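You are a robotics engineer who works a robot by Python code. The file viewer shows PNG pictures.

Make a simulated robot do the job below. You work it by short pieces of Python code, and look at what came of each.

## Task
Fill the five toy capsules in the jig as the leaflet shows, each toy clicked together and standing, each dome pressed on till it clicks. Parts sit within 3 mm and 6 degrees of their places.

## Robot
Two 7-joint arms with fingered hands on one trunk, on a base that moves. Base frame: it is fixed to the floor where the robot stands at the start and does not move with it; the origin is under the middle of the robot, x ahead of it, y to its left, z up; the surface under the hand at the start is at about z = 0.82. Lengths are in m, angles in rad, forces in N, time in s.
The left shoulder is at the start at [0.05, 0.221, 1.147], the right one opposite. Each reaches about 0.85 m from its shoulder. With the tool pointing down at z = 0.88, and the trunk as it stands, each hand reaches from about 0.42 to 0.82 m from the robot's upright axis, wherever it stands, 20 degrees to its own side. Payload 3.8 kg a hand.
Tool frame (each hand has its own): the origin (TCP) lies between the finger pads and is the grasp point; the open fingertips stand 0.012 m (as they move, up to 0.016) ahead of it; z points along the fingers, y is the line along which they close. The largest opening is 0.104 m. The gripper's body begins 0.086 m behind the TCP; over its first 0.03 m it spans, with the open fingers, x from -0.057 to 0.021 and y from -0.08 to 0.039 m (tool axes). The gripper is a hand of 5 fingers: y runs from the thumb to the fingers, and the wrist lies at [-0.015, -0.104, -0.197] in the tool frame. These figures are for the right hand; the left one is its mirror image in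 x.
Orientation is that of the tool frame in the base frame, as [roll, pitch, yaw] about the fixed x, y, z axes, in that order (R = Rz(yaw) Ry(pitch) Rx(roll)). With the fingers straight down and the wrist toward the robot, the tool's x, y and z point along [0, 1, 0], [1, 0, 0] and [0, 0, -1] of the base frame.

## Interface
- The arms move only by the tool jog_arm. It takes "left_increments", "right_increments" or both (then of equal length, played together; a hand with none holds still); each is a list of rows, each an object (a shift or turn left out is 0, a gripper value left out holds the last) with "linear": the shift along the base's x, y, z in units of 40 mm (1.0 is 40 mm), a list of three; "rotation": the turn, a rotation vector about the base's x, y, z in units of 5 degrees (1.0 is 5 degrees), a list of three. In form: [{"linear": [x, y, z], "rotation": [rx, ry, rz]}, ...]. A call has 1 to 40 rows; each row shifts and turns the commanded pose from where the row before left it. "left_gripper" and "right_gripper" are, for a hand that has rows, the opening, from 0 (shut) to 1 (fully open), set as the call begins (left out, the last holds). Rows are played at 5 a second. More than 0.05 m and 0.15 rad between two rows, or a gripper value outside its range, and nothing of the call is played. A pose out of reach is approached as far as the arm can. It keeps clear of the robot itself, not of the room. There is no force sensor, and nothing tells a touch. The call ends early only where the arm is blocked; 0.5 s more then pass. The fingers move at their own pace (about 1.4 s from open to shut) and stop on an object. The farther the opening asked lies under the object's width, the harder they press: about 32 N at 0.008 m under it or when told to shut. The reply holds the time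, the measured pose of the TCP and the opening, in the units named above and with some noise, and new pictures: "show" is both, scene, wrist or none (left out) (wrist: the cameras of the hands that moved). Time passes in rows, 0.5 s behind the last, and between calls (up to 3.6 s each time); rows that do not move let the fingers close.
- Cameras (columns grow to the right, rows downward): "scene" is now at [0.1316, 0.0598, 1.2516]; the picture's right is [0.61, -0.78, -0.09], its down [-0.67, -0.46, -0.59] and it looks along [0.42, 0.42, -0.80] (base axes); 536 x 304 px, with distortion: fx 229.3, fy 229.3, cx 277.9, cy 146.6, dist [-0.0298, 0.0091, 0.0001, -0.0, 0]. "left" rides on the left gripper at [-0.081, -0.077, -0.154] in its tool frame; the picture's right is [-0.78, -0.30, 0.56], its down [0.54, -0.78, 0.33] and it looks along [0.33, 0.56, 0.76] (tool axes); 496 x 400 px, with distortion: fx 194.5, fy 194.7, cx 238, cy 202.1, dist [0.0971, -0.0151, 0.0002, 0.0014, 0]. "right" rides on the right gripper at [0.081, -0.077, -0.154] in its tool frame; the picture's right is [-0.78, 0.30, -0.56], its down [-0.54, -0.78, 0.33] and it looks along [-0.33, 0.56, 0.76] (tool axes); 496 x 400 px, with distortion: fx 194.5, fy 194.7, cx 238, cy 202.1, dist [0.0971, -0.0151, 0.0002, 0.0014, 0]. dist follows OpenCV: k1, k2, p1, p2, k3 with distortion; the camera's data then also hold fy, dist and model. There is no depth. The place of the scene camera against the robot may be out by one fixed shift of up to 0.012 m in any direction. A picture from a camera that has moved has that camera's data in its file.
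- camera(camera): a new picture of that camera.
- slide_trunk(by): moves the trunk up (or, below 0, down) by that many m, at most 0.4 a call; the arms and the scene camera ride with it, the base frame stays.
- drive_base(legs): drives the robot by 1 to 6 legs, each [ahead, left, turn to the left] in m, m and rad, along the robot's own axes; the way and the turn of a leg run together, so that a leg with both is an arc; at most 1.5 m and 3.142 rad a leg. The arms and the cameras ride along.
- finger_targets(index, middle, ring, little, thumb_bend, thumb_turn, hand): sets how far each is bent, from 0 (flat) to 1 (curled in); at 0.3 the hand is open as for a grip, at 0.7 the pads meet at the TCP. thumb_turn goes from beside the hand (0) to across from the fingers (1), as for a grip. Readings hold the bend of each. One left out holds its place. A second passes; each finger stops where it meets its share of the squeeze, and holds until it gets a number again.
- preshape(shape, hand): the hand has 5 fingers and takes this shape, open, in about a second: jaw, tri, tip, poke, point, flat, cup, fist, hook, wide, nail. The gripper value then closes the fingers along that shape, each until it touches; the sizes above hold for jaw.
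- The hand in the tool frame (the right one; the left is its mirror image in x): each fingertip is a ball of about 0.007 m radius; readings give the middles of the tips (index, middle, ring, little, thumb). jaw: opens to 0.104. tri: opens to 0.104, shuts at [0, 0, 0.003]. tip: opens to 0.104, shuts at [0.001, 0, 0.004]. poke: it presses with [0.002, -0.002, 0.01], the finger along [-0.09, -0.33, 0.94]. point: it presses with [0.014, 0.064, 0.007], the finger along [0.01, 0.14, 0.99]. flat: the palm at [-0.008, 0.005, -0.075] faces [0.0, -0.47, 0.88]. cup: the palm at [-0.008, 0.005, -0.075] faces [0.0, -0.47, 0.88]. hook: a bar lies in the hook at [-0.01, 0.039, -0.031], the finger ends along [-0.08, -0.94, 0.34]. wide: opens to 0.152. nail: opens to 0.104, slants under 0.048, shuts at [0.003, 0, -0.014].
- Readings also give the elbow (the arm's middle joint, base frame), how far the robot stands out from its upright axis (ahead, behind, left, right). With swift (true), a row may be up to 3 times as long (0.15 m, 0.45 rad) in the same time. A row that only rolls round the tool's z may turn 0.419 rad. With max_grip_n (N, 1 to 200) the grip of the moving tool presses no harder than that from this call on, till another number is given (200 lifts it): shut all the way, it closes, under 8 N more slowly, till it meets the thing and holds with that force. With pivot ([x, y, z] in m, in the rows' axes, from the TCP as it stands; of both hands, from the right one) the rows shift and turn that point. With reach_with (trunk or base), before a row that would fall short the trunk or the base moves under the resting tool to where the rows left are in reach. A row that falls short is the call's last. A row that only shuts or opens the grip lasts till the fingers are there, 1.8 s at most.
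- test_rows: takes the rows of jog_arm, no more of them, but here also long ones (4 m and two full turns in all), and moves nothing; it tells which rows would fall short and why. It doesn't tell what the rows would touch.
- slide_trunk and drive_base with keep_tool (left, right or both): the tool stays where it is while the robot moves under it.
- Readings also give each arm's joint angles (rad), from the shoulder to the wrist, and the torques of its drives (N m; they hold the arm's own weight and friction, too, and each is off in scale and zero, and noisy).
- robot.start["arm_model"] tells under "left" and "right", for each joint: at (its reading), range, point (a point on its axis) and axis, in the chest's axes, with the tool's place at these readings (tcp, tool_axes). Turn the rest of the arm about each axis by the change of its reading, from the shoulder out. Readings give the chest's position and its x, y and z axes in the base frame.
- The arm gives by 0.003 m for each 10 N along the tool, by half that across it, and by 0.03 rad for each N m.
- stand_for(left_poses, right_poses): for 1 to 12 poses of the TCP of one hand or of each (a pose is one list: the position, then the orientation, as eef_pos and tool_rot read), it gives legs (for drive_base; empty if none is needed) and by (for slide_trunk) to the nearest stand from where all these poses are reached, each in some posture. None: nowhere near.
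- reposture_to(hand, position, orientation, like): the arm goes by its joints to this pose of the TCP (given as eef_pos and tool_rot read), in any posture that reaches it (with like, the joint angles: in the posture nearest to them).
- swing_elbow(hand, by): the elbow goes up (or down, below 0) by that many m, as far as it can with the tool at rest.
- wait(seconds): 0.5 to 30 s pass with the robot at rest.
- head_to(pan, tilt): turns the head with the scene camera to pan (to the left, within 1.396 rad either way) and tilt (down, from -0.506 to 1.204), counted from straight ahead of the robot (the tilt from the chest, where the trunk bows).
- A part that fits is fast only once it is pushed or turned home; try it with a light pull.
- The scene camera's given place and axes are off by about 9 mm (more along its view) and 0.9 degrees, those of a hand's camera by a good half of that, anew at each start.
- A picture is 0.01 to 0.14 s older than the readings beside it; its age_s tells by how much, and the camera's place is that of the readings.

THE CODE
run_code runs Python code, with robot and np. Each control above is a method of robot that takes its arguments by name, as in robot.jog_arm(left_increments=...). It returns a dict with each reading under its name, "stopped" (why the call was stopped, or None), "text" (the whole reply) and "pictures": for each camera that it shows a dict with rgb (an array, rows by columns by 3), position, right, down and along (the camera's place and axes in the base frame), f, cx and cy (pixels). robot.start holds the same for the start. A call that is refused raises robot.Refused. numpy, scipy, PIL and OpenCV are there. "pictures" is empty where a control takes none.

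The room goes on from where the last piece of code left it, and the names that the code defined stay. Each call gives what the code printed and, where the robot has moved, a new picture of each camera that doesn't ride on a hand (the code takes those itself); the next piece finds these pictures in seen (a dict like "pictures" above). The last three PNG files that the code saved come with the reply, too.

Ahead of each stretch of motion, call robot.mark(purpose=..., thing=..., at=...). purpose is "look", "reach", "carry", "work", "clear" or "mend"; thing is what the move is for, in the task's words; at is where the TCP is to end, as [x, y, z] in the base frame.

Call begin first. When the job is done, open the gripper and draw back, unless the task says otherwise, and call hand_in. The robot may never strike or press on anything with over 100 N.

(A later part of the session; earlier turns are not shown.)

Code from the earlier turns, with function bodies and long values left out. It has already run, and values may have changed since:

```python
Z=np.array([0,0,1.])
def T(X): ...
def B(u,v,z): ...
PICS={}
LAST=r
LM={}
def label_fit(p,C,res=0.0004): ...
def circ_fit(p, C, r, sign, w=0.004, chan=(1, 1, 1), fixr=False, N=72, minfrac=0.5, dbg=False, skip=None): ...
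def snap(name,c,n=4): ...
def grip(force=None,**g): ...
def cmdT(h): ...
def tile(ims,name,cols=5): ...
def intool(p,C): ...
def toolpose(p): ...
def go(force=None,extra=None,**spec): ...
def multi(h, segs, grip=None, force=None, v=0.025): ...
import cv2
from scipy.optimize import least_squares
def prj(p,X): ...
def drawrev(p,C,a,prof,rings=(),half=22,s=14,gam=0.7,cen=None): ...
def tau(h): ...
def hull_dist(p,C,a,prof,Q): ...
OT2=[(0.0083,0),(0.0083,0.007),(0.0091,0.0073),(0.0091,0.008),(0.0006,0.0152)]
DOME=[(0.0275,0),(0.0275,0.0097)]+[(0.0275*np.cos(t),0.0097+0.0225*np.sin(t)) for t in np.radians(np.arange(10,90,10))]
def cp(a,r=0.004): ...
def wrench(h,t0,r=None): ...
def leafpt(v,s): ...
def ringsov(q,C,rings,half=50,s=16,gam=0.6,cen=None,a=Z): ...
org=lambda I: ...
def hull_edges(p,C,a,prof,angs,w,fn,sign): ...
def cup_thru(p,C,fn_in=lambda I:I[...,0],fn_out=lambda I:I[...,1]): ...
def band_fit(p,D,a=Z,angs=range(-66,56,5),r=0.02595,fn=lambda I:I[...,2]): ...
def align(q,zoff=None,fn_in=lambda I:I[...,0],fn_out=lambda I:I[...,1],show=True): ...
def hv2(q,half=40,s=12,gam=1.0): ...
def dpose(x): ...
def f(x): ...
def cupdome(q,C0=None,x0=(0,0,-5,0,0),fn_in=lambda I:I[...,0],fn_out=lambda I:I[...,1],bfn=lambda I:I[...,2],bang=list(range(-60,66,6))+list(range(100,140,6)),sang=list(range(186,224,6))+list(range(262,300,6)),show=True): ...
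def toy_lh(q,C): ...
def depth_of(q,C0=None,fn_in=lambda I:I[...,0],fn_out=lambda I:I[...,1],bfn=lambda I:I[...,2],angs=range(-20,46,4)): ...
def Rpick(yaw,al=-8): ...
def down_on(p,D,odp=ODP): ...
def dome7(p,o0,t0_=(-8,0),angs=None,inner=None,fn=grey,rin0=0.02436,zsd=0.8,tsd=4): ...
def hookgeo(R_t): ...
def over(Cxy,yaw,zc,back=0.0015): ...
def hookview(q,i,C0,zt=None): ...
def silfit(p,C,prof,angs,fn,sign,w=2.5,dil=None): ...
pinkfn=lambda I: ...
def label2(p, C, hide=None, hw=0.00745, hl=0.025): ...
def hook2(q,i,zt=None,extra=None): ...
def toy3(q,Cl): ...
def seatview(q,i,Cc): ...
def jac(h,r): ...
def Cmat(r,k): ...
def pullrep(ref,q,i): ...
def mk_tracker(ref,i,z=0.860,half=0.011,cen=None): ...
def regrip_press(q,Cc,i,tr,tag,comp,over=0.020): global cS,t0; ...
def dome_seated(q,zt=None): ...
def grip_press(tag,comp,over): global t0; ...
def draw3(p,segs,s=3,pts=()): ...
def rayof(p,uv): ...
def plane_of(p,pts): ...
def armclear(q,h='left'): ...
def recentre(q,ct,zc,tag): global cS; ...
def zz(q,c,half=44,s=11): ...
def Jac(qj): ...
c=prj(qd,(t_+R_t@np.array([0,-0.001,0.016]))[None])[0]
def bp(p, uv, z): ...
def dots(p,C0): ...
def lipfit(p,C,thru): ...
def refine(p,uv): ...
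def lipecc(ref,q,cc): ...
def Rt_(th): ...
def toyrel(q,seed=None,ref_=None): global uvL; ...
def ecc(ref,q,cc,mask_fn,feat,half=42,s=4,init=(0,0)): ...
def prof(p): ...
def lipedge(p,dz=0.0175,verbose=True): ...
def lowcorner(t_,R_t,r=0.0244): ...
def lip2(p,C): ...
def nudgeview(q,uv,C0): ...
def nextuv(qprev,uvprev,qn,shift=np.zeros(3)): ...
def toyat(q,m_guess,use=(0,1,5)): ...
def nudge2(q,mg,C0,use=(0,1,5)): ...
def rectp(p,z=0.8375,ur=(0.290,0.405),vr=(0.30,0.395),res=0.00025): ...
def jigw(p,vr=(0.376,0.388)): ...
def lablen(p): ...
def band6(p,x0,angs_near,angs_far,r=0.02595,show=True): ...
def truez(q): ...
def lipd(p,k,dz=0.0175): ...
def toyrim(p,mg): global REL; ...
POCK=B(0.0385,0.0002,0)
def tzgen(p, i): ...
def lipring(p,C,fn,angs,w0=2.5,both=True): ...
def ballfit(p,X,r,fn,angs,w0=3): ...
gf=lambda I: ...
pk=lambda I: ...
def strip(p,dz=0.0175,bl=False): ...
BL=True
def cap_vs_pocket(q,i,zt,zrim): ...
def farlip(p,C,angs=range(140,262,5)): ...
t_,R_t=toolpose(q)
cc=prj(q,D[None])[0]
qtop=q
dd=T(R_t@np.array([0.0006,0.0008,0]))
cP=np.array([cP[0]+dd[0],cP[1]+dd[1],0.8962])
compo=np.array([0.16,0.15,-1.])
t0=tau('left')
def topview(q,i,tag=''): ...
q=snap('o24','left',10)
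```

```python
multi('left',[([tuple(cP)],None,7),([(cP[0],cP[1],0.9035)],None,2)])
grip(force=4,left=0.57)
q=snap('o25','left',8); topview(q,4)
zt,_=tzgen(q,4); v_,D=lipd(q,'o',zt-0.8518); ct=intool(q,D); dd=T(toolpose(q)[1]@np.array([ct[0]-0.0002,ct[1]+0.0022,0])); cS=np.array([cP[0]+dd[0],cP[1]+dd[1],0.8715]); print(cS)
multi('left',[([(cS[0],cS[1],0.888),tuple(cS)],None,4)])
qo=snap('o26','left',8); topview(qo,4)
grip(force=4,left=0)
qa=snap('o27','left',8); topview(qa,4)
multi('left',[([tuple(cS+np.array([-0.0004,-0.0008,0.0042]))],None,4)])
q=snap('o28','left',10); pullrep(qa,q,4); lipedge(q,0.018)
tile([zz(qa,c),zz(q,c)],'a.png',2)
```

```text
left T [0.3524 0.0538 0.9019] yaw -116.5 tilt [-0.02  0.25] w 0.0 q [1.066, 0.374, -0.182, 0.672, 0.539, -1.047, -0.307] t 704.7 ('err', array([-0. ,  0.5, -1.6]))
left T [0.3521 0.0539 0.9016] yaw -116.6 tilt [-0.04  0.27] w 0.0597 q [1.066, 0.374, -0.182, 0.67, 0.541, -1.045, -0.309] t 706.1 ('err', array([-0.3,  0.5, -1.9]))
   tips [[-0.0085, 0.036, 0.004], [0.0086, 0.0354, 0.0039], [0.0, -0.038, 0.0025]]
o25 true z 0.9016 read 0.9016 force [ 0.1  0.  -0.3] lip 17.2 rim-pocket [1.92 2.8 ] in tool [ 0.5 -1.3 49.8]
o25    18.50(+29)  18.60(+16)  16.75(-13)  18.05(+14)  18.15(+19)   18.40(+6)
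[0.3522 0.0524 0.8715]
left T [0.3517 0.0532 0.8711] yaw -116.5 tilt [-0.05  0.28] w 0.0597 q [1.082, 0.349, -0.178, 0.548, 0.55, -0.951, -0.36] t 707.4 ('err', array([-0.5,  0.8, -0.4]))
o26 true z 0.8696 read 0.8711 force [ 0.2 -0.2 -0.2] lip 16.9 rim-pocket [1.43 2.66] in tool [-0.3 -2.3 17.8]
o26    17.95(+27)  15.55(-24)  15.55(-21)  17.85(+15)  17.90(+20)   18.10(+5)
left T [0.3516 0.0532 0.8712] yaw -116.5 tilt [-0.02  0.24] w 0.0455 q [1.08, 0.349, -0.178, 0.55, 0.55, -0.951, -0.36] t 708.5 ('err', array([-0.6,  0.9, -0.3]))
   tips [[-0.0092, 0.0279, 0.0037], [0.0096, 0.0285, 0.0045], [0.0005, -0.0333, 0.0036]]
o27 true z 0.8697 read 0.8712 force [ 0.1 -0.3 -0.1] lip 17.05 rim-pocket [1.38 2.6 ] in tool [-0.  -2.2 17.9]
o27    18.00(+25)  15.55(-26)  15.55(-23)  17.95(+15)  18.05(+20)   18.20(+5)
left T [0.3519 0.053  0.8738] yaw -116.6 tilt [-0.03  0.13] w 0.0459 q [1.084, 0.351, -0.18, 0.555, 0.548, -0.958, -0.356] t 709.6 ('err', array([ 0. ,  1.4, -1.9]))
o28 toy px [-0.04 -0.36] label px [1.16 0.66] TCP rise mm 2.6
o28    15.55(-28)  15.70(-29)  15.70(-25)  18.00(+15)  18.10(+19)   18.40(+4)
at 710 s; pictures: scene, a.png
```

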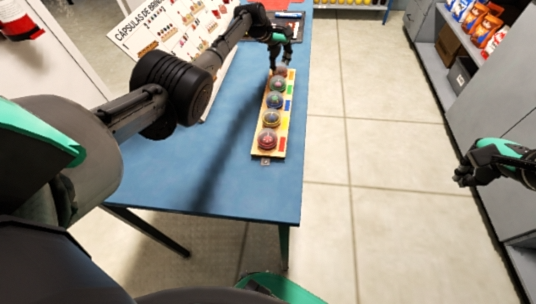

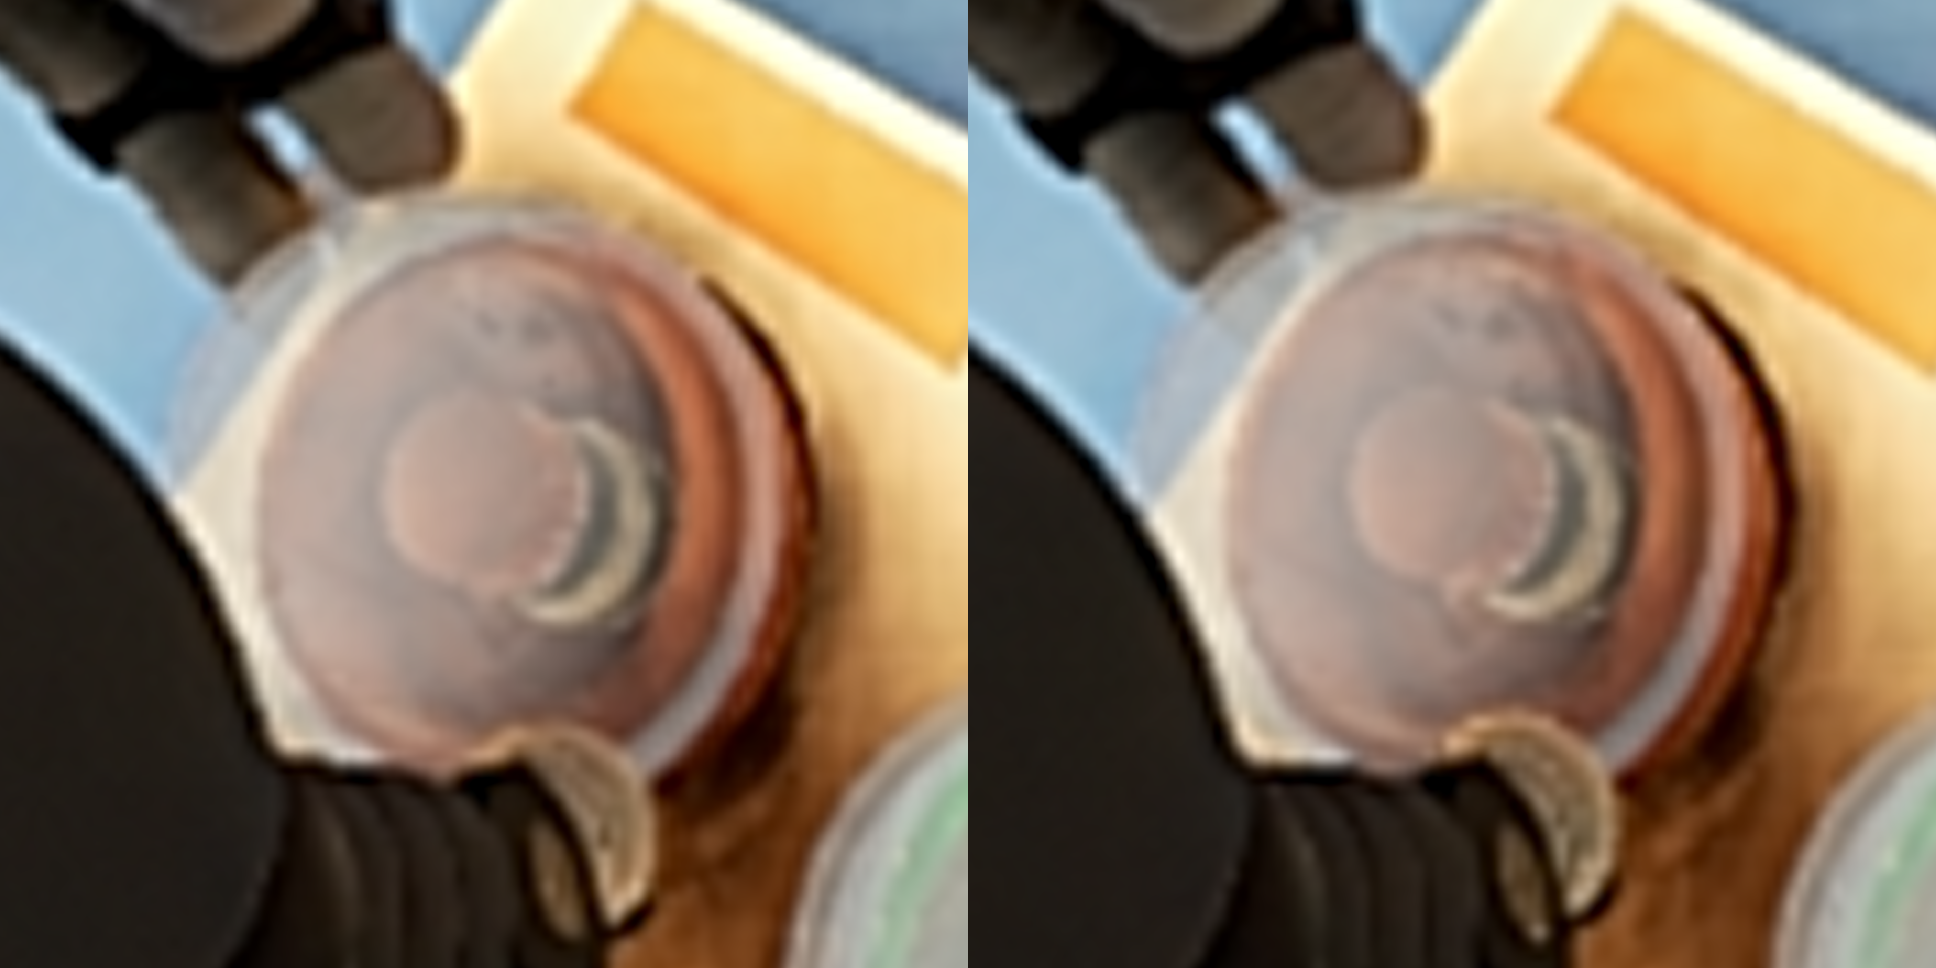

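```python
multi('left',[([tuple(cS+np.array([-0.0012,-0.0024,0.0085]))],None,4)])
q=snap('o29','left',10); pullrep(qa,q,4); lipedge(q,0.018)
za,_=tzgen(qa,4); zb,_=tzgen(q,4); print(za,zb)
for p_,zt,zr in ((qa,za,0.8508),(q,zb,0.8508+zb-za)): print(cap_vs_pocket(p_,4,zt,zr))
tile([zz(qa,c),zz(q,c)],'a.png',2)
```

```text
left T [0.3525 0.051  0.8797] yaw -116.6 tilt [-0.04  0.17] w 0.0459 q [1.094, 0.351, -0.18, 0.55, 0.546, -0.963, -0.356] t 710.8 ('err', array([ 1.5,  1. , -0.3]))
o29 toy px [-0.04 -0.35] label px [4.05 3.25] TCP rise mm 8.4
o29    15.75(-28)  15.85(-29)  15.90(-25)  18.10(+12)  18.25(+16)   15.60(-4)
0.8697423367411815 0.8765702439337317
[1.51 2.16]
[ 0.58 -1.11]
at 711 s; pictures: scene, a.png
```

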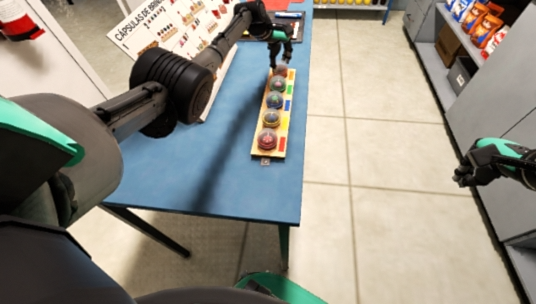

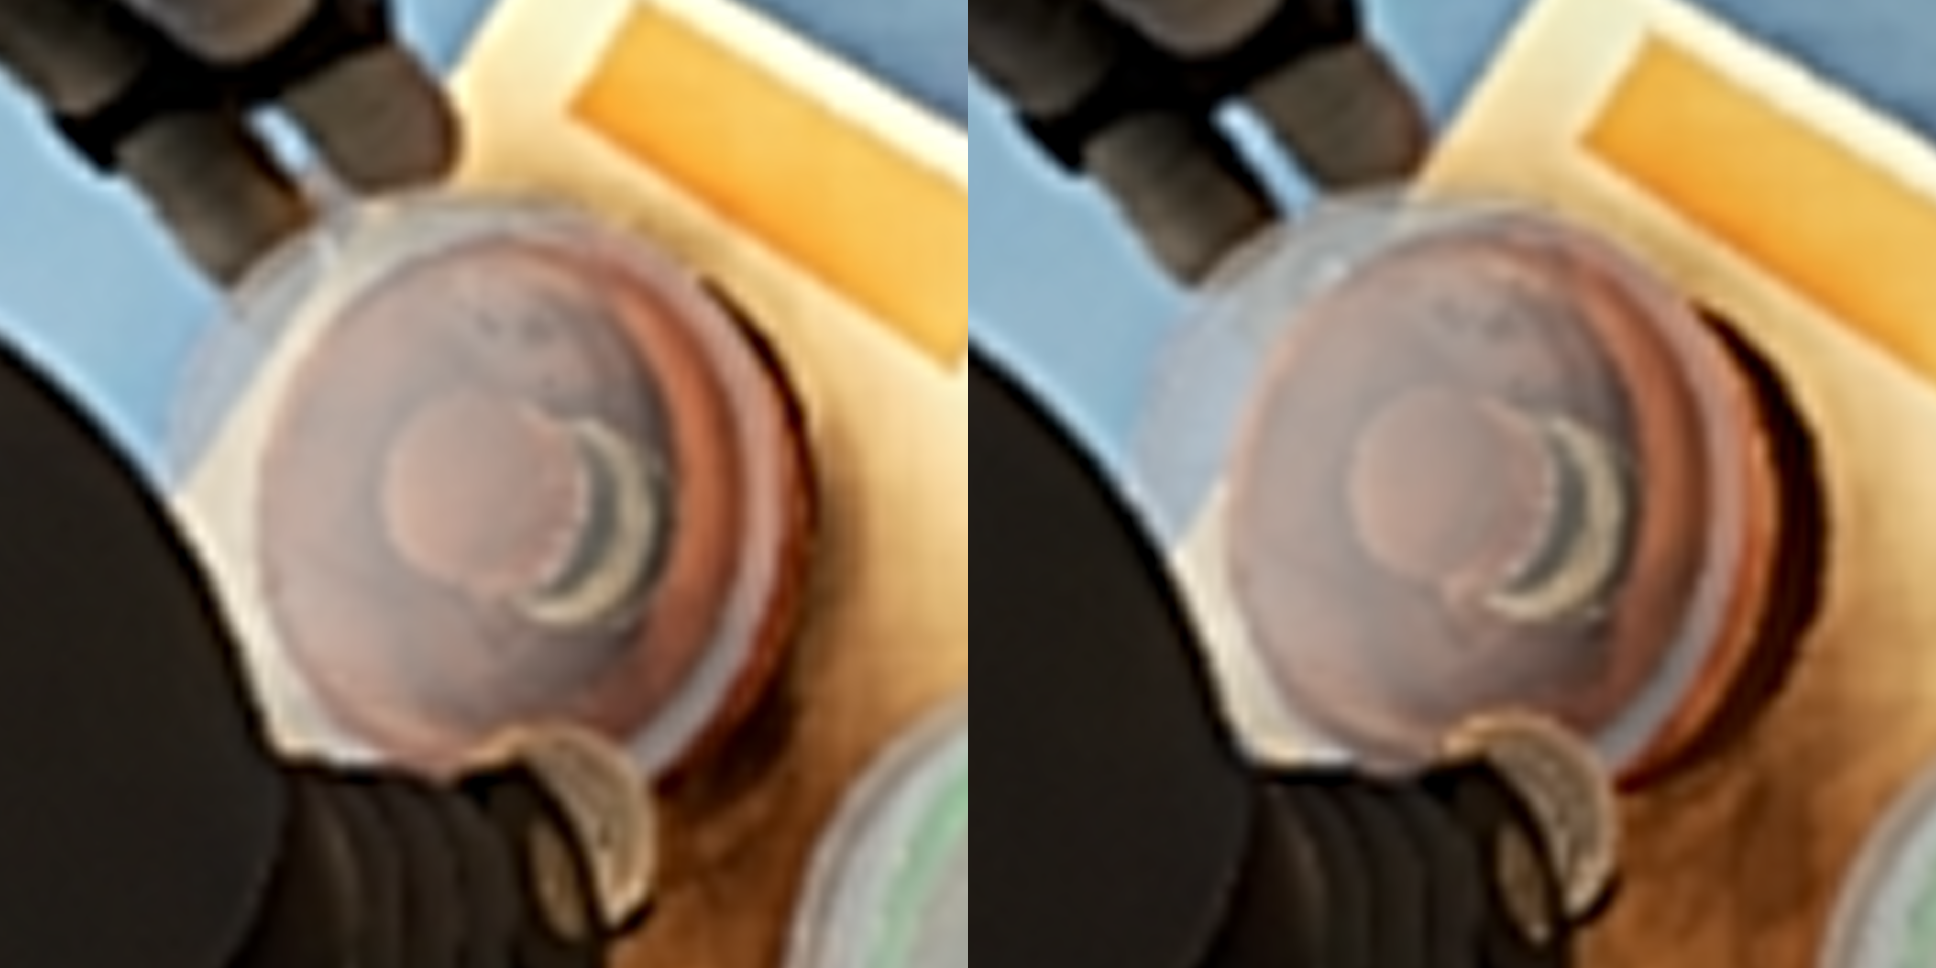

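```python
for k in ('OTOPP','OT2','EAVE','TW','ROCKP','ROCKF','NOSE3','LEAFP','PINEP','CAPP','STEMP'):
    try: print(k,np.round(np.array(globals()[k],float)*1000,1).tolist())
    except Exception as ex: print(k,ex)
def proffit(p,F,prof,angs,fn,sign=-1,w0=2.5):
    F=F.copy()
    for w in (w0,1.8,1.4):
        Q=hull_edges(p,F,Z,prof,angs,w,fn,sign)
        s_=least_squares(lambda x:np.r_[hull_dist(p,F+B(x[0],x[1],0)/1000,Z,prof,Q)-x[2],x[2]*1.0],[0.,0,0],loss='soft_l1',f_scale=0.3,jac='3-point'); F=F+B(*s_.x[:2],0)/1000
    return F,round(s_.fun.std(),2),round(s_.x[2],2),Q
ims=[]
for nm,zr in (('o26',0.0),('o1',0.0)):
    p_=PICS[nm]; zt,_=tzgen(p_,4); dz=toolpose(p_)[0][2]-zt; Lb=label2(p_,LM['l4']+Z*dz)[0]
    C=Lb+POCK+B(0.0012,0.0022,0); C[2]=0.857+dz
    C,rms,dr,Q1=lipring(p_,C,lambda I:I[...,0]-I[...,2],list(range(-70,80,5)),2); Cf,_=farlip(p_,C)
    LHP=[(0.009,0.0235),(0.009,0.0295),(0.0085,0.0315)]
    F,rm,dl,Q=proffit(p_,np.r_[C[:2],0.8325+dz],LHP,range(70,300,8),lambda I:I[...,0]-I[...,2])
    F2,rm2,dl2,Q2=proffit(p_,np.r_[C[:2],0.8325+dz],[(0.0081,0.0102)],range(-65,70,8),lambda I:I[...,1],1)
    print(nm,'cup-pocket',(T(C-Lb-POCK)[:2]*1000).round(1),rms,dr,'far',(T(Cf-C)[:2]*1000).round(1),'top-cup',(T(F-C)[:2]*1000).round(2),rm,dl,'ring-cup',(T(F2-C)[:2]*1000).round(2),rm2,dl2)
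    c3=prj(p_,C[None])[0]; im3=ringsov(p_,C,[(21.2,0),(24.3,0)],half=36,s=12,gam=1.2,cen=c3)
    for y in (np.r_[Q,Q2]-c3+36)*12: cv2.circle(im3,tuple(np.round(y).astype(int).tolist()),2,(255,255,0),-1)
    ims.append(im3)
tile(ims,'a.png',2)
```

```text
OTOPP [[8.2, 0.0], [8.2, 8.6], [0.3, 15.0]]
OT2 [[8.3, 0.0], [8.3, 7.0], [9.1, 7.3], [9.1, 8.0], [0.6, 15.2]]
EAVE [[8.8, 8.0]]
TW [[9.0, 0.0], [9.3, 3.5], [9.2, 9.0], [7.6, 14.0]]
ROCKP [[8.3, 0.0], [8.3, 15.2]]
ROCKF [[8.3, 0.0], [8.3, 15.2], [8.3, 15.2], [8.3, 19.8], [7.8, 22.1], [7.0, 23.8], [6.0, 25.4], [4.7, 26.8], [3.3, 28.2], [1.7, 29.5], [0.0, 30.8]]
NOSE3 [[8.3, 0.0], [8.3, 4.6], [7.8, 6.9], [7.0, 8.6], [6.0, 10.2], [4.7, 11.6], [3.3, 13.0], [1.7, 14.3], [0.0, 15.6]]
LEAFP [[6.5, 0.0], [6.5, 5.0], [9.0, 10.5], [9.0, 11.0]]
PINEP [[7.5, 0.0], [9.5, 3.5], [10.6, 7.8], [10.6, 11.4], [9.5, 16.1], [7.3, 19.6]]
CAPP [[12.4, 0.0], [12.9, 6.1], [11.4, 7.5], [9.8, 8.7], [8.1, 9.8], [6.2, 10.6], [4.2, 11.2], [2.2, 11.6], [0.2, 11.7]]
STEMP [[9.0, 0.0], [9.0, 7.0], [7.4, 15.0]]
o26 cup-pocket [1.8 2.5] 0.31 -0.34 far [-0.4  0.5] top-cup [-1.25  1.94] 0.16 -0.66 ring-cup [-0.55 -0.94] 0.34 0.02
o1 cup-pocket [-0.2  2.7] 0.1 -0.59 far [-0.1  0.8] top-cup [-1.    1.06] 0.15 -0.74 ring-cup [-0.02 -1.18] 0.36 0.12
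at 711 s; pictures: a.png
```

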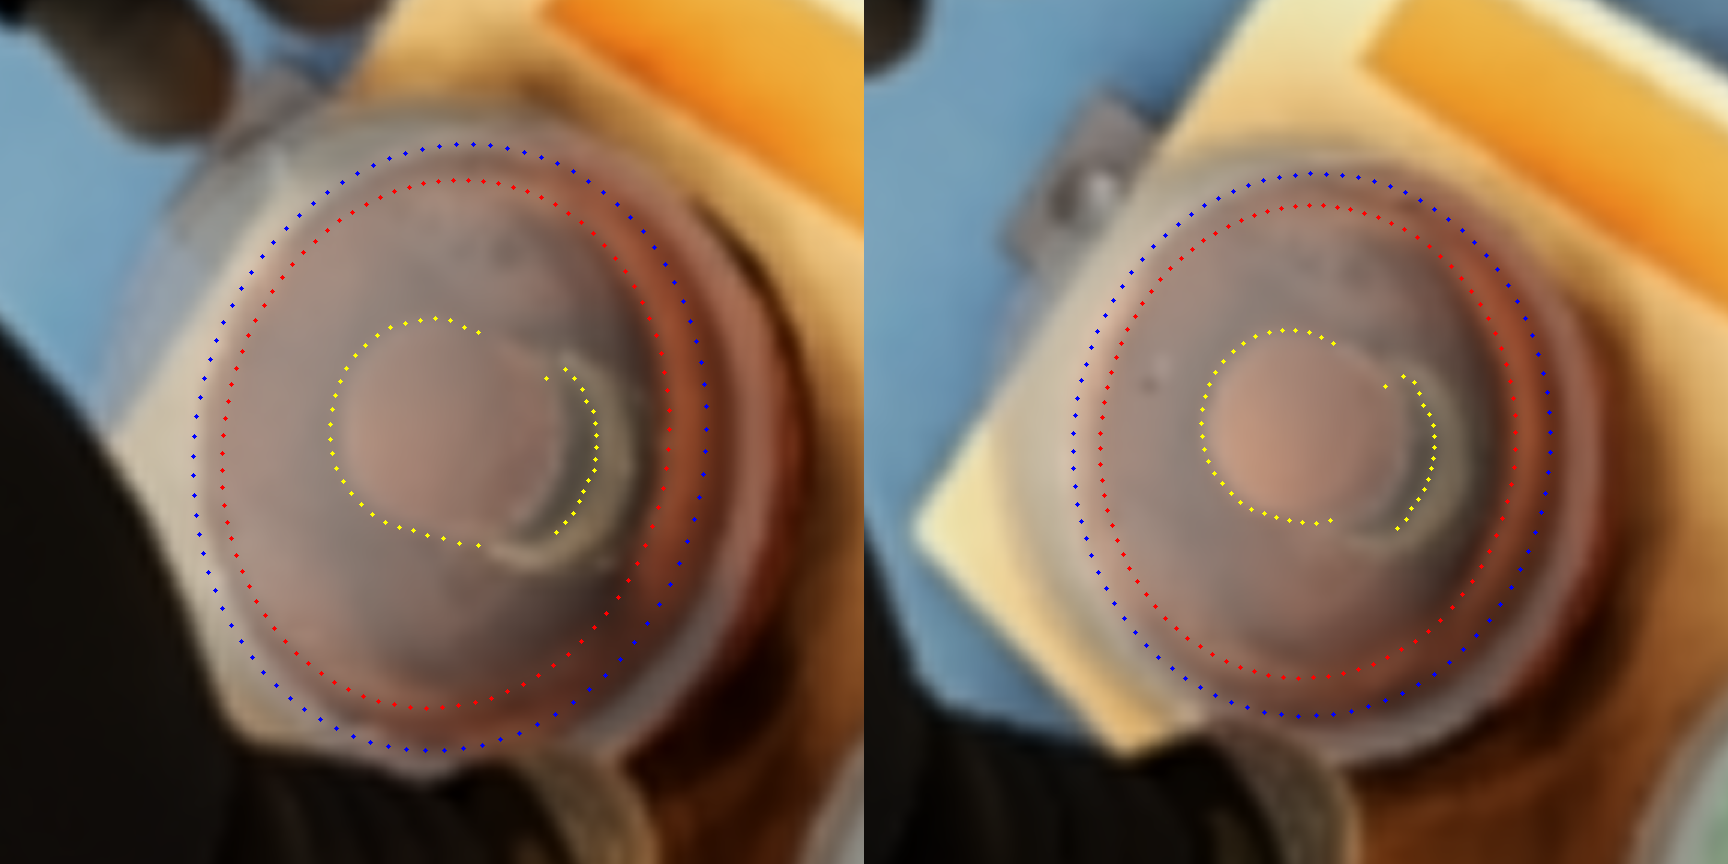

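```python
LHP=[(r,z+0.0155) for r,z in OT2]
for nm in ('o26','o1','xg'):
    p_=PICS[nm]; zt,_=tzgen(p_,4); dz=toolpose(p_)[0][2]-zt; Lb=label2(p_,LM['l4']+Z*dz)[0]
    C=Lb+POCK+B(0.0008,0.0022,0); C[2]=0.857+dz
    C,rms,dr,Q1=lipring(p_,C,lambda I:I[...,0]-I[...,2],list(range(-70,80,5)),2); Cf,_=farlip(p_,C); C=(C+Cf)/2
    F,rm,dl,Q=proffit(p_,np.r_[C[:2],0.8325+dz]+B(0,-0.001,0),LHP,range(90,280,8),lambda I:I[...,0]-I[...,2])
    F2,rm2,dl2,Q2=proffit(p_,np.r_[C[:2],0.8325+dz],[(0.0081,0.0102)],range(-50,70,8),lambda I:I[...,1],1)
    print(nm,'cup-pocket',(T(C-Lb-POCK)[:2]*1000).round(1),'top-cup',(T(F-C)[:2]*1000).round(2),rm,dl,'ring-cup',(T(F2-C)[:2]*1000).round(2),rm2,dl2)
```

```text
o26 cup-pocket [1.7 2.8] top-cup [-0.13 -1.44] 0.17 -0.51 ring-cup [-0.4  -1.28] 0.11 0.09
o1 cup-pocket [-0.3  3. ] top-cup [ 0.05 -2.2 ] 0.13 -0.63 ring-cup [ 0.01 -1.69] 0.15 0.21
xg cup-pocket [-0.4  2.7] top-cup [-0.13 -1.26] 0.18 -0.52 ring-cup [-0.23 -0.97] 0.13 0.12
at 711 s; pictures: none, as the robot has not moved
```

```python
robot.mark(purpose='clear',thing='orange capsule',at=[float(x) for x in B(0.351,0.051,0.905)])
c_=cmdT('left')
multi('left',[([(c_[0]-0.0003,c_[1]+0.0009,0.8710)],None,5)])
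grip(left=0.57)
q=snap('o30','left',10); topview(q,4); zt,_=tzgen(q,4); print(cap_vs_pocket(q,4,zt,0.8508)); pullrep(qo,q,4)
tile([zz(qo,c),zz(q,c)],'a.png',2)
```

```text
left T [0.3502 0.0535 0.8703] yaw -116.6 tilt [-0.11  0.04] w 0.0459 q [1.091, 0.346, -0.178, 0.529, 0.55, -0.939, -0.367] t 712.7 ('err', array([-0.6,  2.6, -0.7]))
left T [0.3513 0.0527 0.8704] yaw -116.5 tilt [0.02 0.2 ] w 0.058 q [1.091, 0.344, -0.178, 0.525, 0.55, -0.939, -0.368] t 714.3 ('err', array([ 0.5,  1.9, -0.6]))
   tips [[-0.009, 0.0357, 0.0041], [0.009, 0.0368, 0.004], [0.0001, -0.0382, 0.0029]]
o30 true z 0.8670 read 0.8704 force [-0.  -0.2 -0.6] lip 17.05 rim-pocket [0.89 2.09] in tool [-0.3 -2.5 15.2]
o30    18.05(+23)  15.55(-23)  15.55(-21)  17.95(+14)  18.05(+19)   18.25(+4)
[1.01 1.63]
o30 toy px [-1.2  -0.19] label px [-0.73  0.16] TCP rise mm -0.6
at 714 s; pictures: scene, a.png
```

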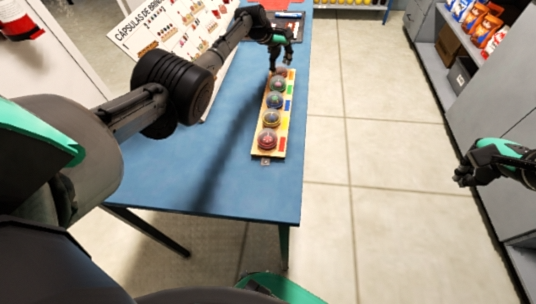

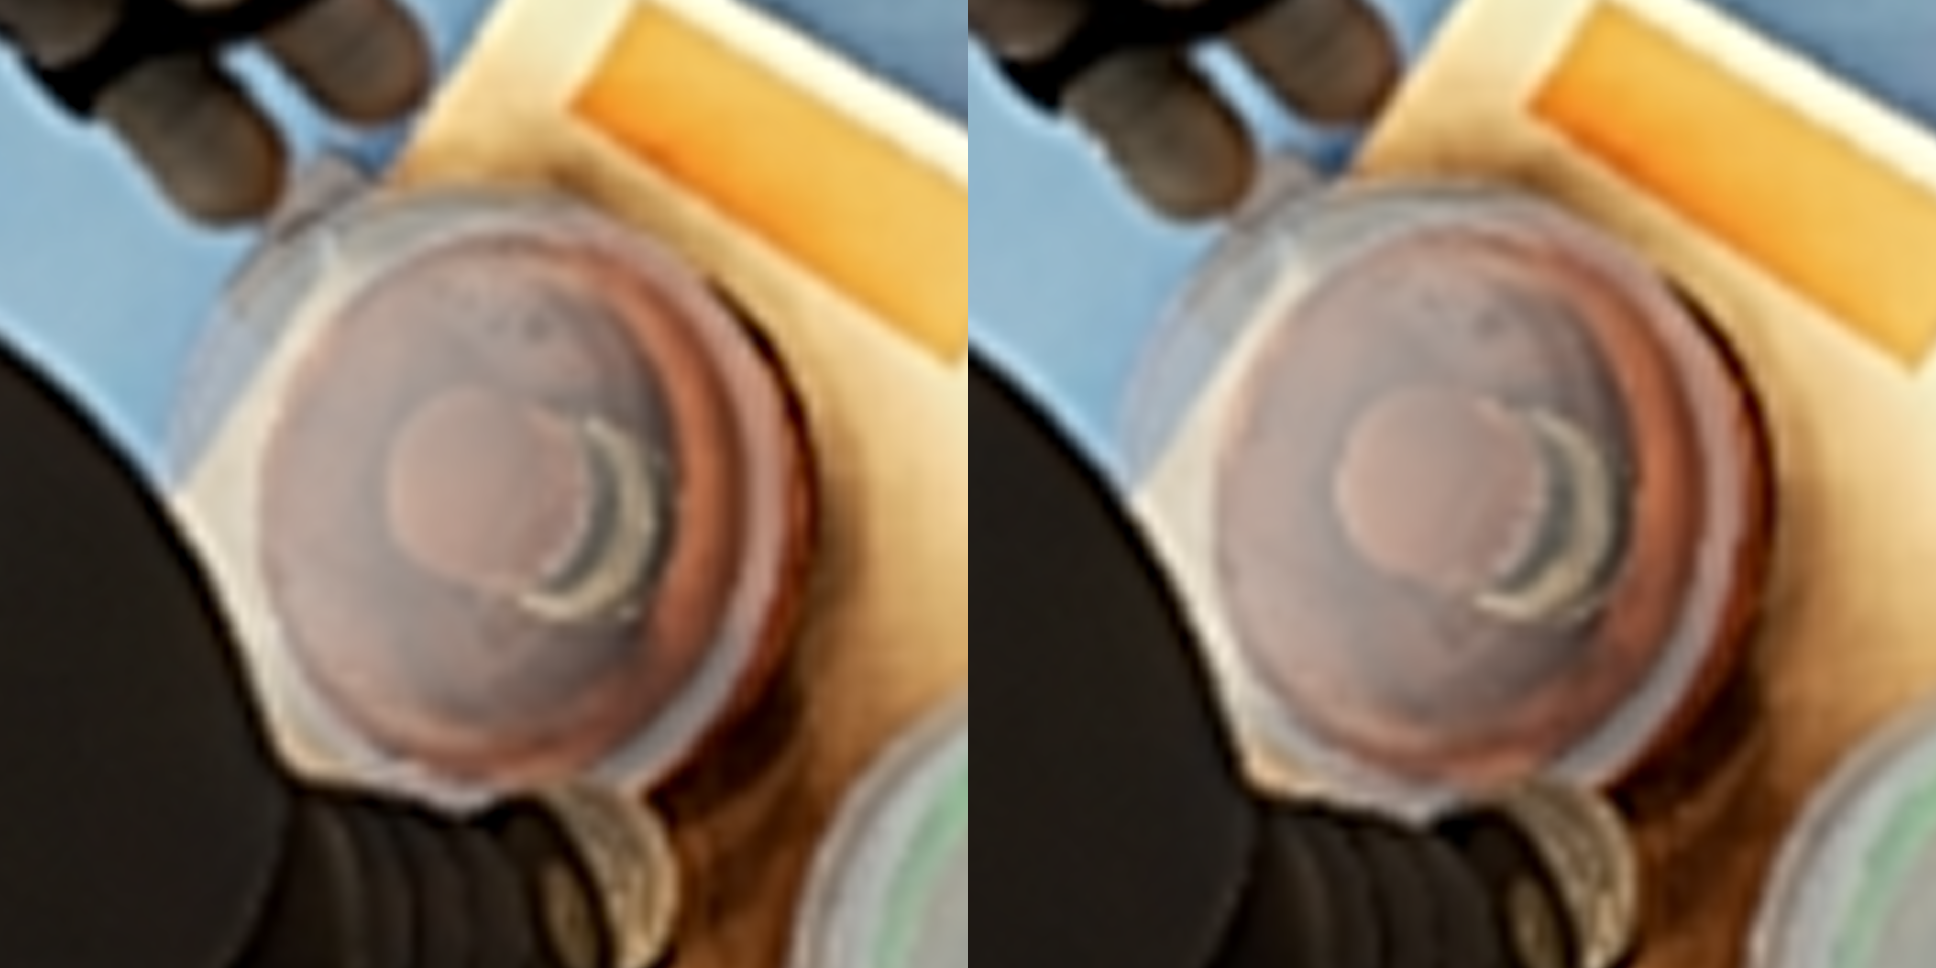

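```python
c_=cmdT('left')
grip(force=4,left=0)
multi('left',[([(c_[0]-0.0005,c_[1]-0.0016,c_[2]+0.0002)],None,3)])
grip(left=0.57)
q=snap('o31','left',10); topview(q,4); zt,_=tzgen(q,4); print(cap_vs_pocket(q,4,zt,0.8508)); pullrep(PICS['o30'],q,4)
tile([zz(PICS['o30'],c),zz(q,c)],'a.png',2)
```

```text
left T [0.3513 0.0527 0.8708] yaw -116.5 tilt [0.01 0.18] w 0.0467 q [1.091, 0.344, -0.178, 0.527, 0.55, -0.939, -0.367] t 715.6 ('err', array([ 0.5,  1.8, -0.2]))
   tips [[-0.0092, 0.0306, 0.0041], [0.0091, 0.0314, 0.0035], [0.0004, -0.0313, 0.0031]]
left T [0.3495 0.0506 0.8685] yaw -116.6 tilt [-0.06  0.2 ] w 0.047 q [1.11, 0.339, -0.18, 0.494, 0.55, -0.929, -0.377] t 716.5 ('err', array([-0.8,  1.3, -2.7]))
left T [0.3498 0.0508 0.8684] yaw -116.6 tilt [-0.03  0.23] w 0.0582 q [1.11, 0.34, -0.18, 0.496, 0.55, -0.929, -0.377] t 718.0 ('err', array([-0.5,  1.5, -2.8]))
   tips [[-0.0095, 0.036, 0.0039], [0.0088, 0.0363, 0.004], [0.0002, -0.0381, 0.0033]]
o31 true z 0.8676 read 0.8684 force [0.4 0.1 0.1] lip 16.95 rim-pocket [-0.25 -0.76] in tool [-0.3 -1.5 15.8]
o31    15.55(-26)  15.60(-26)  15.65(-23)  18.00(+14)  18.10(+18)   18.35(+4)
[-0.14 -1.22]
o31 toy px [-0.01 -0.92] label px [1.15 1.55] TCP rise mm -2.1
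at 718 s; pictures: scene, a.png
```

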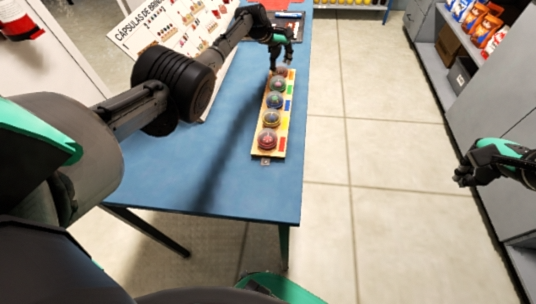

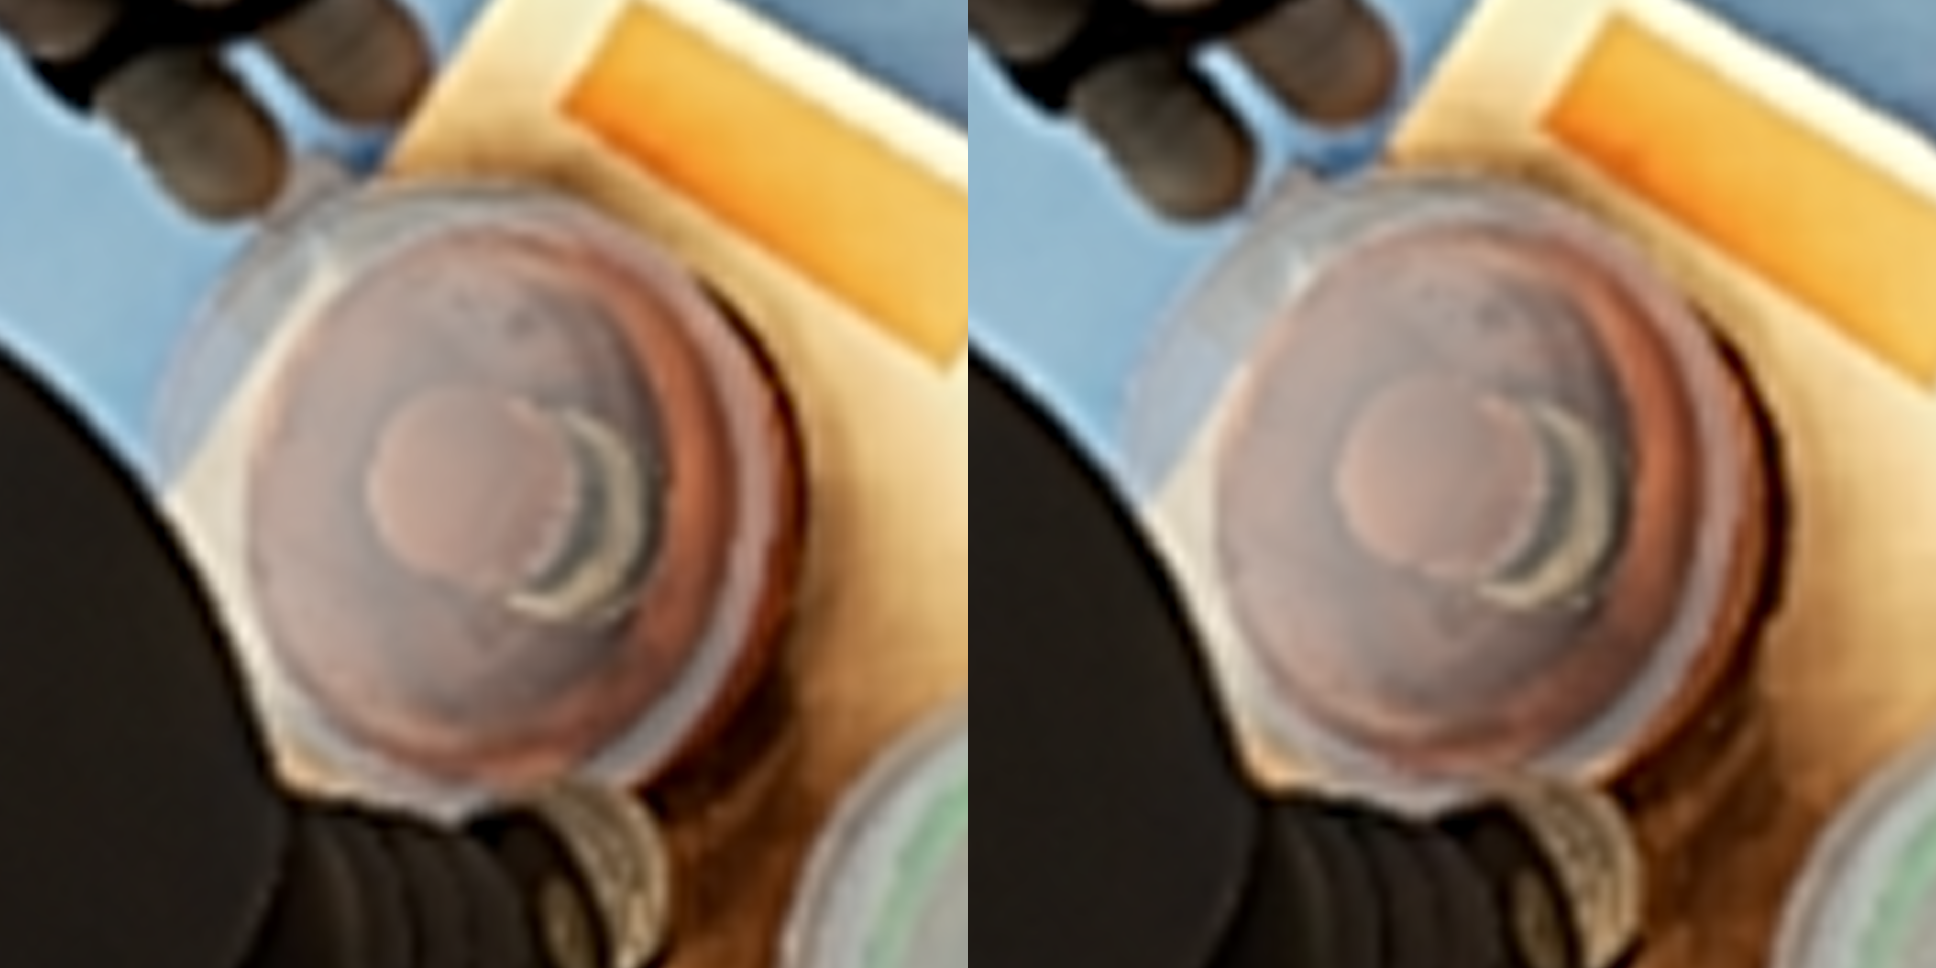

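```python
def pocketfit(p,i,angs=range(-46,24,4),r=0.025):
    zt,_=tzgen(p,i); dz=toolpose(p)[0][2]-zt; Lb=label2(p,LM['l%d'%i]+Z*dz)[0]; P_=Lb+POCK
    for w in (2.5,1.5):
        Q=hull_edges(p,P_,Z,[(r,0)],angs,w,lambda I:I[...,0]+I[...,1],1)
        d=hull_dist(p,Lb+POCK,Z,[(r,0)],Q)
    X=np.array([bp2(p,x,Lb[2],P_) for x in Q]); rel=T(X-P_)[:,:2]*1000
    return np.round(np.linalg.norm(rel,axis=1),1),np.round(np.degrees(np.arctan2(rel[:,1],rel[:,0])))[[0,-1]]
def bp2(p,uv,z,X):
    X=np.r_[X[:2],z]; s_=least_squares(lambda x:prj(p,(X+B(x[0],x[1],0)/1000)[None])[0]-uv,[0.,0.]); return X+B(*s_.x,0)/1000
for nm,i in (('o29',4),('o31',4),('o19',4),('m17',0),('b6',2),('g9',3)): print(nm,*pocketfit(PICS[nm],i))
for nm in ('L2','L3','R3','L4','R4'):
    try: jig_obs_=[(i,circ_fit(PICS[nm],LM['h%d'%i],0.025,1,minfrac=0.7),label_fit(PICS[nm],LM['l%d'%i])) for i in range(5)]
    except Exception as ex: print(nm,ex); continue
    print(nm,[(i,(T(h[0]-l[0])[:2]*1000).round(1).tolist(),round(h[1]*1000,1)) for i,h,l in jig_obs_ if h and l])
```

```text
o29 [25.2 25.4 25.5 25.3 25.3 25.5 25.7 25.5 25.3 25.5 25.5 25.6 25.4 25.5 25.5 25.6 25.6 25.4] [167. 106.]
o31 [25.7 25.8 25.7 25.5 25.5 25.6 25.6 25.7 25.5 25.5 25.6 25.7 25.5 25.5 25.5 25.6 25.7 25.2] [167. 107.]
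o19 [25.3 25.3 25.2 25.2 25.1 25.3 25.4 25.4 25.2 25.2 25.3 25.4 25.4 25.4 25.5 25.5 25.6 25.7] [167. 106.]
m17 [25.5 25.2 25.4 25.7 25.7 25.6 25.7 25.6 25.8 25.7 25.6 25.5 25.6 25.7 25.7 25.3 25.4 25.6] [158.  98.]
b6 [25.2 25.4 25.4 25.5 25.6 25.5 25.6 25.6 25.7 25.7 25.6 25.5 25.6 25.7 25.7 25.6 25.7 25.5] [158.  97.]
g9 [25.9 25.8 25.7 25.4 25.5 25.4 25.1 25.3 25.4 25.8 25.8 25.7 25.8 25.8 25.7 25.5 25.3 25.5] [158.  98.]
L2 [(0, [38.6, 0.6], np.float64(25.4))]
L3 []
R3 [(2, [38.6, 0.3], np.float64(25.3)), (3, [38.7, 0.4], np.float64(25.2))]
L4 []
R4 []
at 718 s; pictures: none, as the robot has not moved
```

```python
robot.mark(purpose='clear',thing='orange capsule',at=[float(x) for x in B(0.350,0.051,0.904)])
c_=cmdT('left')
multi('left',[([(c_[0],c_[1],0.904)],None,3)])
robot.mark(purpose='work',thing='dome of the green capsule: press till it clicks',at=[float(x) for x in B(0.3495,0.1235,0.893)])
go(force=24,left=dict(wps=[(0.350,0.085,0.908),(0.3495,0.1235,0.9035)],yaw=-125,v=0.016,blend=0.02,grip=0))
def hover_fit(i,tag,guess):
    global BL
    BL=(i==4); q=snap(tag,'left',10); zt,_=tzgen(q,i); t_,R_t=toolpose(q); zt=0.5*(zt+t_[2]); dz=t_[2]-zt
    Lb=label2(q,LM['l%d'%i]+Z*dz)[0]; D0=Lb+POCK+B(guess[0],guess[1],0)/1000; D0[2]=0.8508+dz
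    D,rms,Q=band_fit(q,D0,angs=range(-20,84,4),fn=lambda I:I.mean(-1)*0.3+I.min(-1)); ct=intool(q,D)
    print(tag,'z %.4f'%zt,'dome in tool',(ct*1000).round(2),'rms %.2f'%rms,'rim-pocket',(T(D-Lb-POCK)[:2]*1000).round(2))
    cc=prj(q,D[None])[0]; im=drawrev(q,D,Z,DOME,rings=[(0.02595,0)],half=40,s=11,gam=0.9,cen=cc)
    return q,ct,zt,im
q,ct,zt,im=hover_fit(3,'G1',(-1.8,-0.9)); tile([im],'a.png',1); print(LAST['left_fingertips'],LAST['left_grip_width'])
```

```text
left T [0.3516 0.0505 0.9036] yaw -116.7 tilt [0.06 0.25] w 0.0584 q [1.096, 0.363, -0.182, 0.621, 0.536, -1.03, -0.323] t 719.9 ('err', array([ 1.4,  1.2, -0.4]))
left T [0.3503 0.1241 0.9029] yaw -125.8 tilt [ 0.24 -0.1 ] w 0.0085 q [0.742, 0.457, -0.122, 1.203, 0.639, -1.237, -0.311] t 721.7 ('err', array([ 0.8,  0.6, -0.6]))
G1 z 0.9022 dome in tool [-2.26 -1.76 51.42] rms 0.16 rim-pocket [-1.22 -0.44]
[[-0.0093, 0.0068, 0.0049], [0.0092, 0.0101, 0.0038], [0.0253, -0.0069, -0.0553], [0.0373, -0.009, -0.0617], [0.0, -0.0151, 0.0033]] 0.0085
at 722 s; pictures: scene, a.png
```

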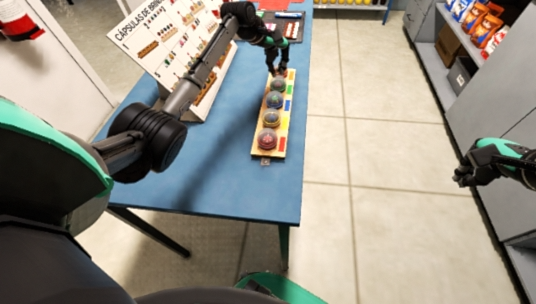

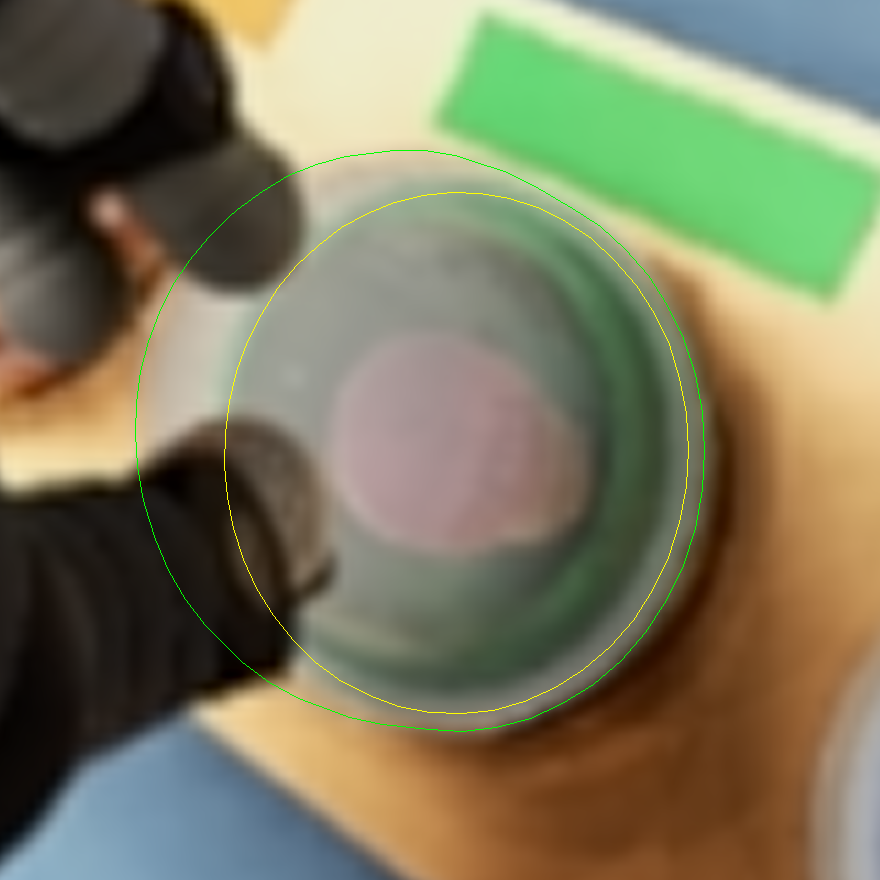

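```python
def top_press(i,q,ct,zt,comp_,over,tag):
    global t0,cP
    c_=cmdT('left'); R_t=toolpose(q)[1]; dd=T(R_t@np.array([ct[0]-0.0005,ct[1]-0.0005,0]))
    cP=np.array([c_[0]+dd[0],c_[1]+dd[1],c_[2]-(zt-0.8938)]); t0=tau('left')
    multi('left',[([(cP[0],cP[1],cP[2]+0.005)],None,3),([tuple(cP)],None,2),([tuple(cP+comp_*over)],None,8)],grip=0)
    q=snap(tag,'left',8); F=wrench('left',t0)[0]; print('force',F); return q,F
qp,F=top_press(3,q,ct,zt,np.array([0.12,0.12,-1.]),0.026,'G2')
topview(q,3); topview(qp,3)
tile([zz(q,cc-[2,2],40,12),zz(qp,cc-[2,2],40,12)],'a.png',2); print(LAST['left_fingertips'])
```

```text
left T [0.3496 0.1306 0.8909] yaw -125.6 tilt [-0.41 -1.27] w 0.0 q [0.702, 0.454, -0.113, 1.21, 0.646, -1.19, -0.321] t 724.7 ('err', array([-2.1,  0.6, 21.8]))
force [ 0.7  0.8 29.5]
G1 true z 0.9016 read 0.9029 force [0. 0. 0.] lip 17.45 rim-pocket [-2.03 -0.32] in tool [-3.1 -1.6 49.8]
G1     16.45(-23)  16.35(-15)  16.45(-15)   17.45(-9)   16.25(-8)   18.65(+5)
G2 true z 0.8901 read 0.8909 force [ 0.7  0.8 29.5] lip 17.7 rim-pocket [-1.85  0.71] in tool [ 0.1  0.8 38.4]
G2     16.60(-25)  16.50(-15)  16.55(-14)  17.10(-10)  16.70(-11)   19.30(+3)
[[-0.0101, 0.0003, 0.0027], [0.0076, 0.0009, 0.0016], [0.0248, -0.0038, -0.0661], [0.037, -0.0056, -0.0692], [-0.0013, -0.0001, 0.0008]]
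at 725 s; pictures: scene, a.png
```

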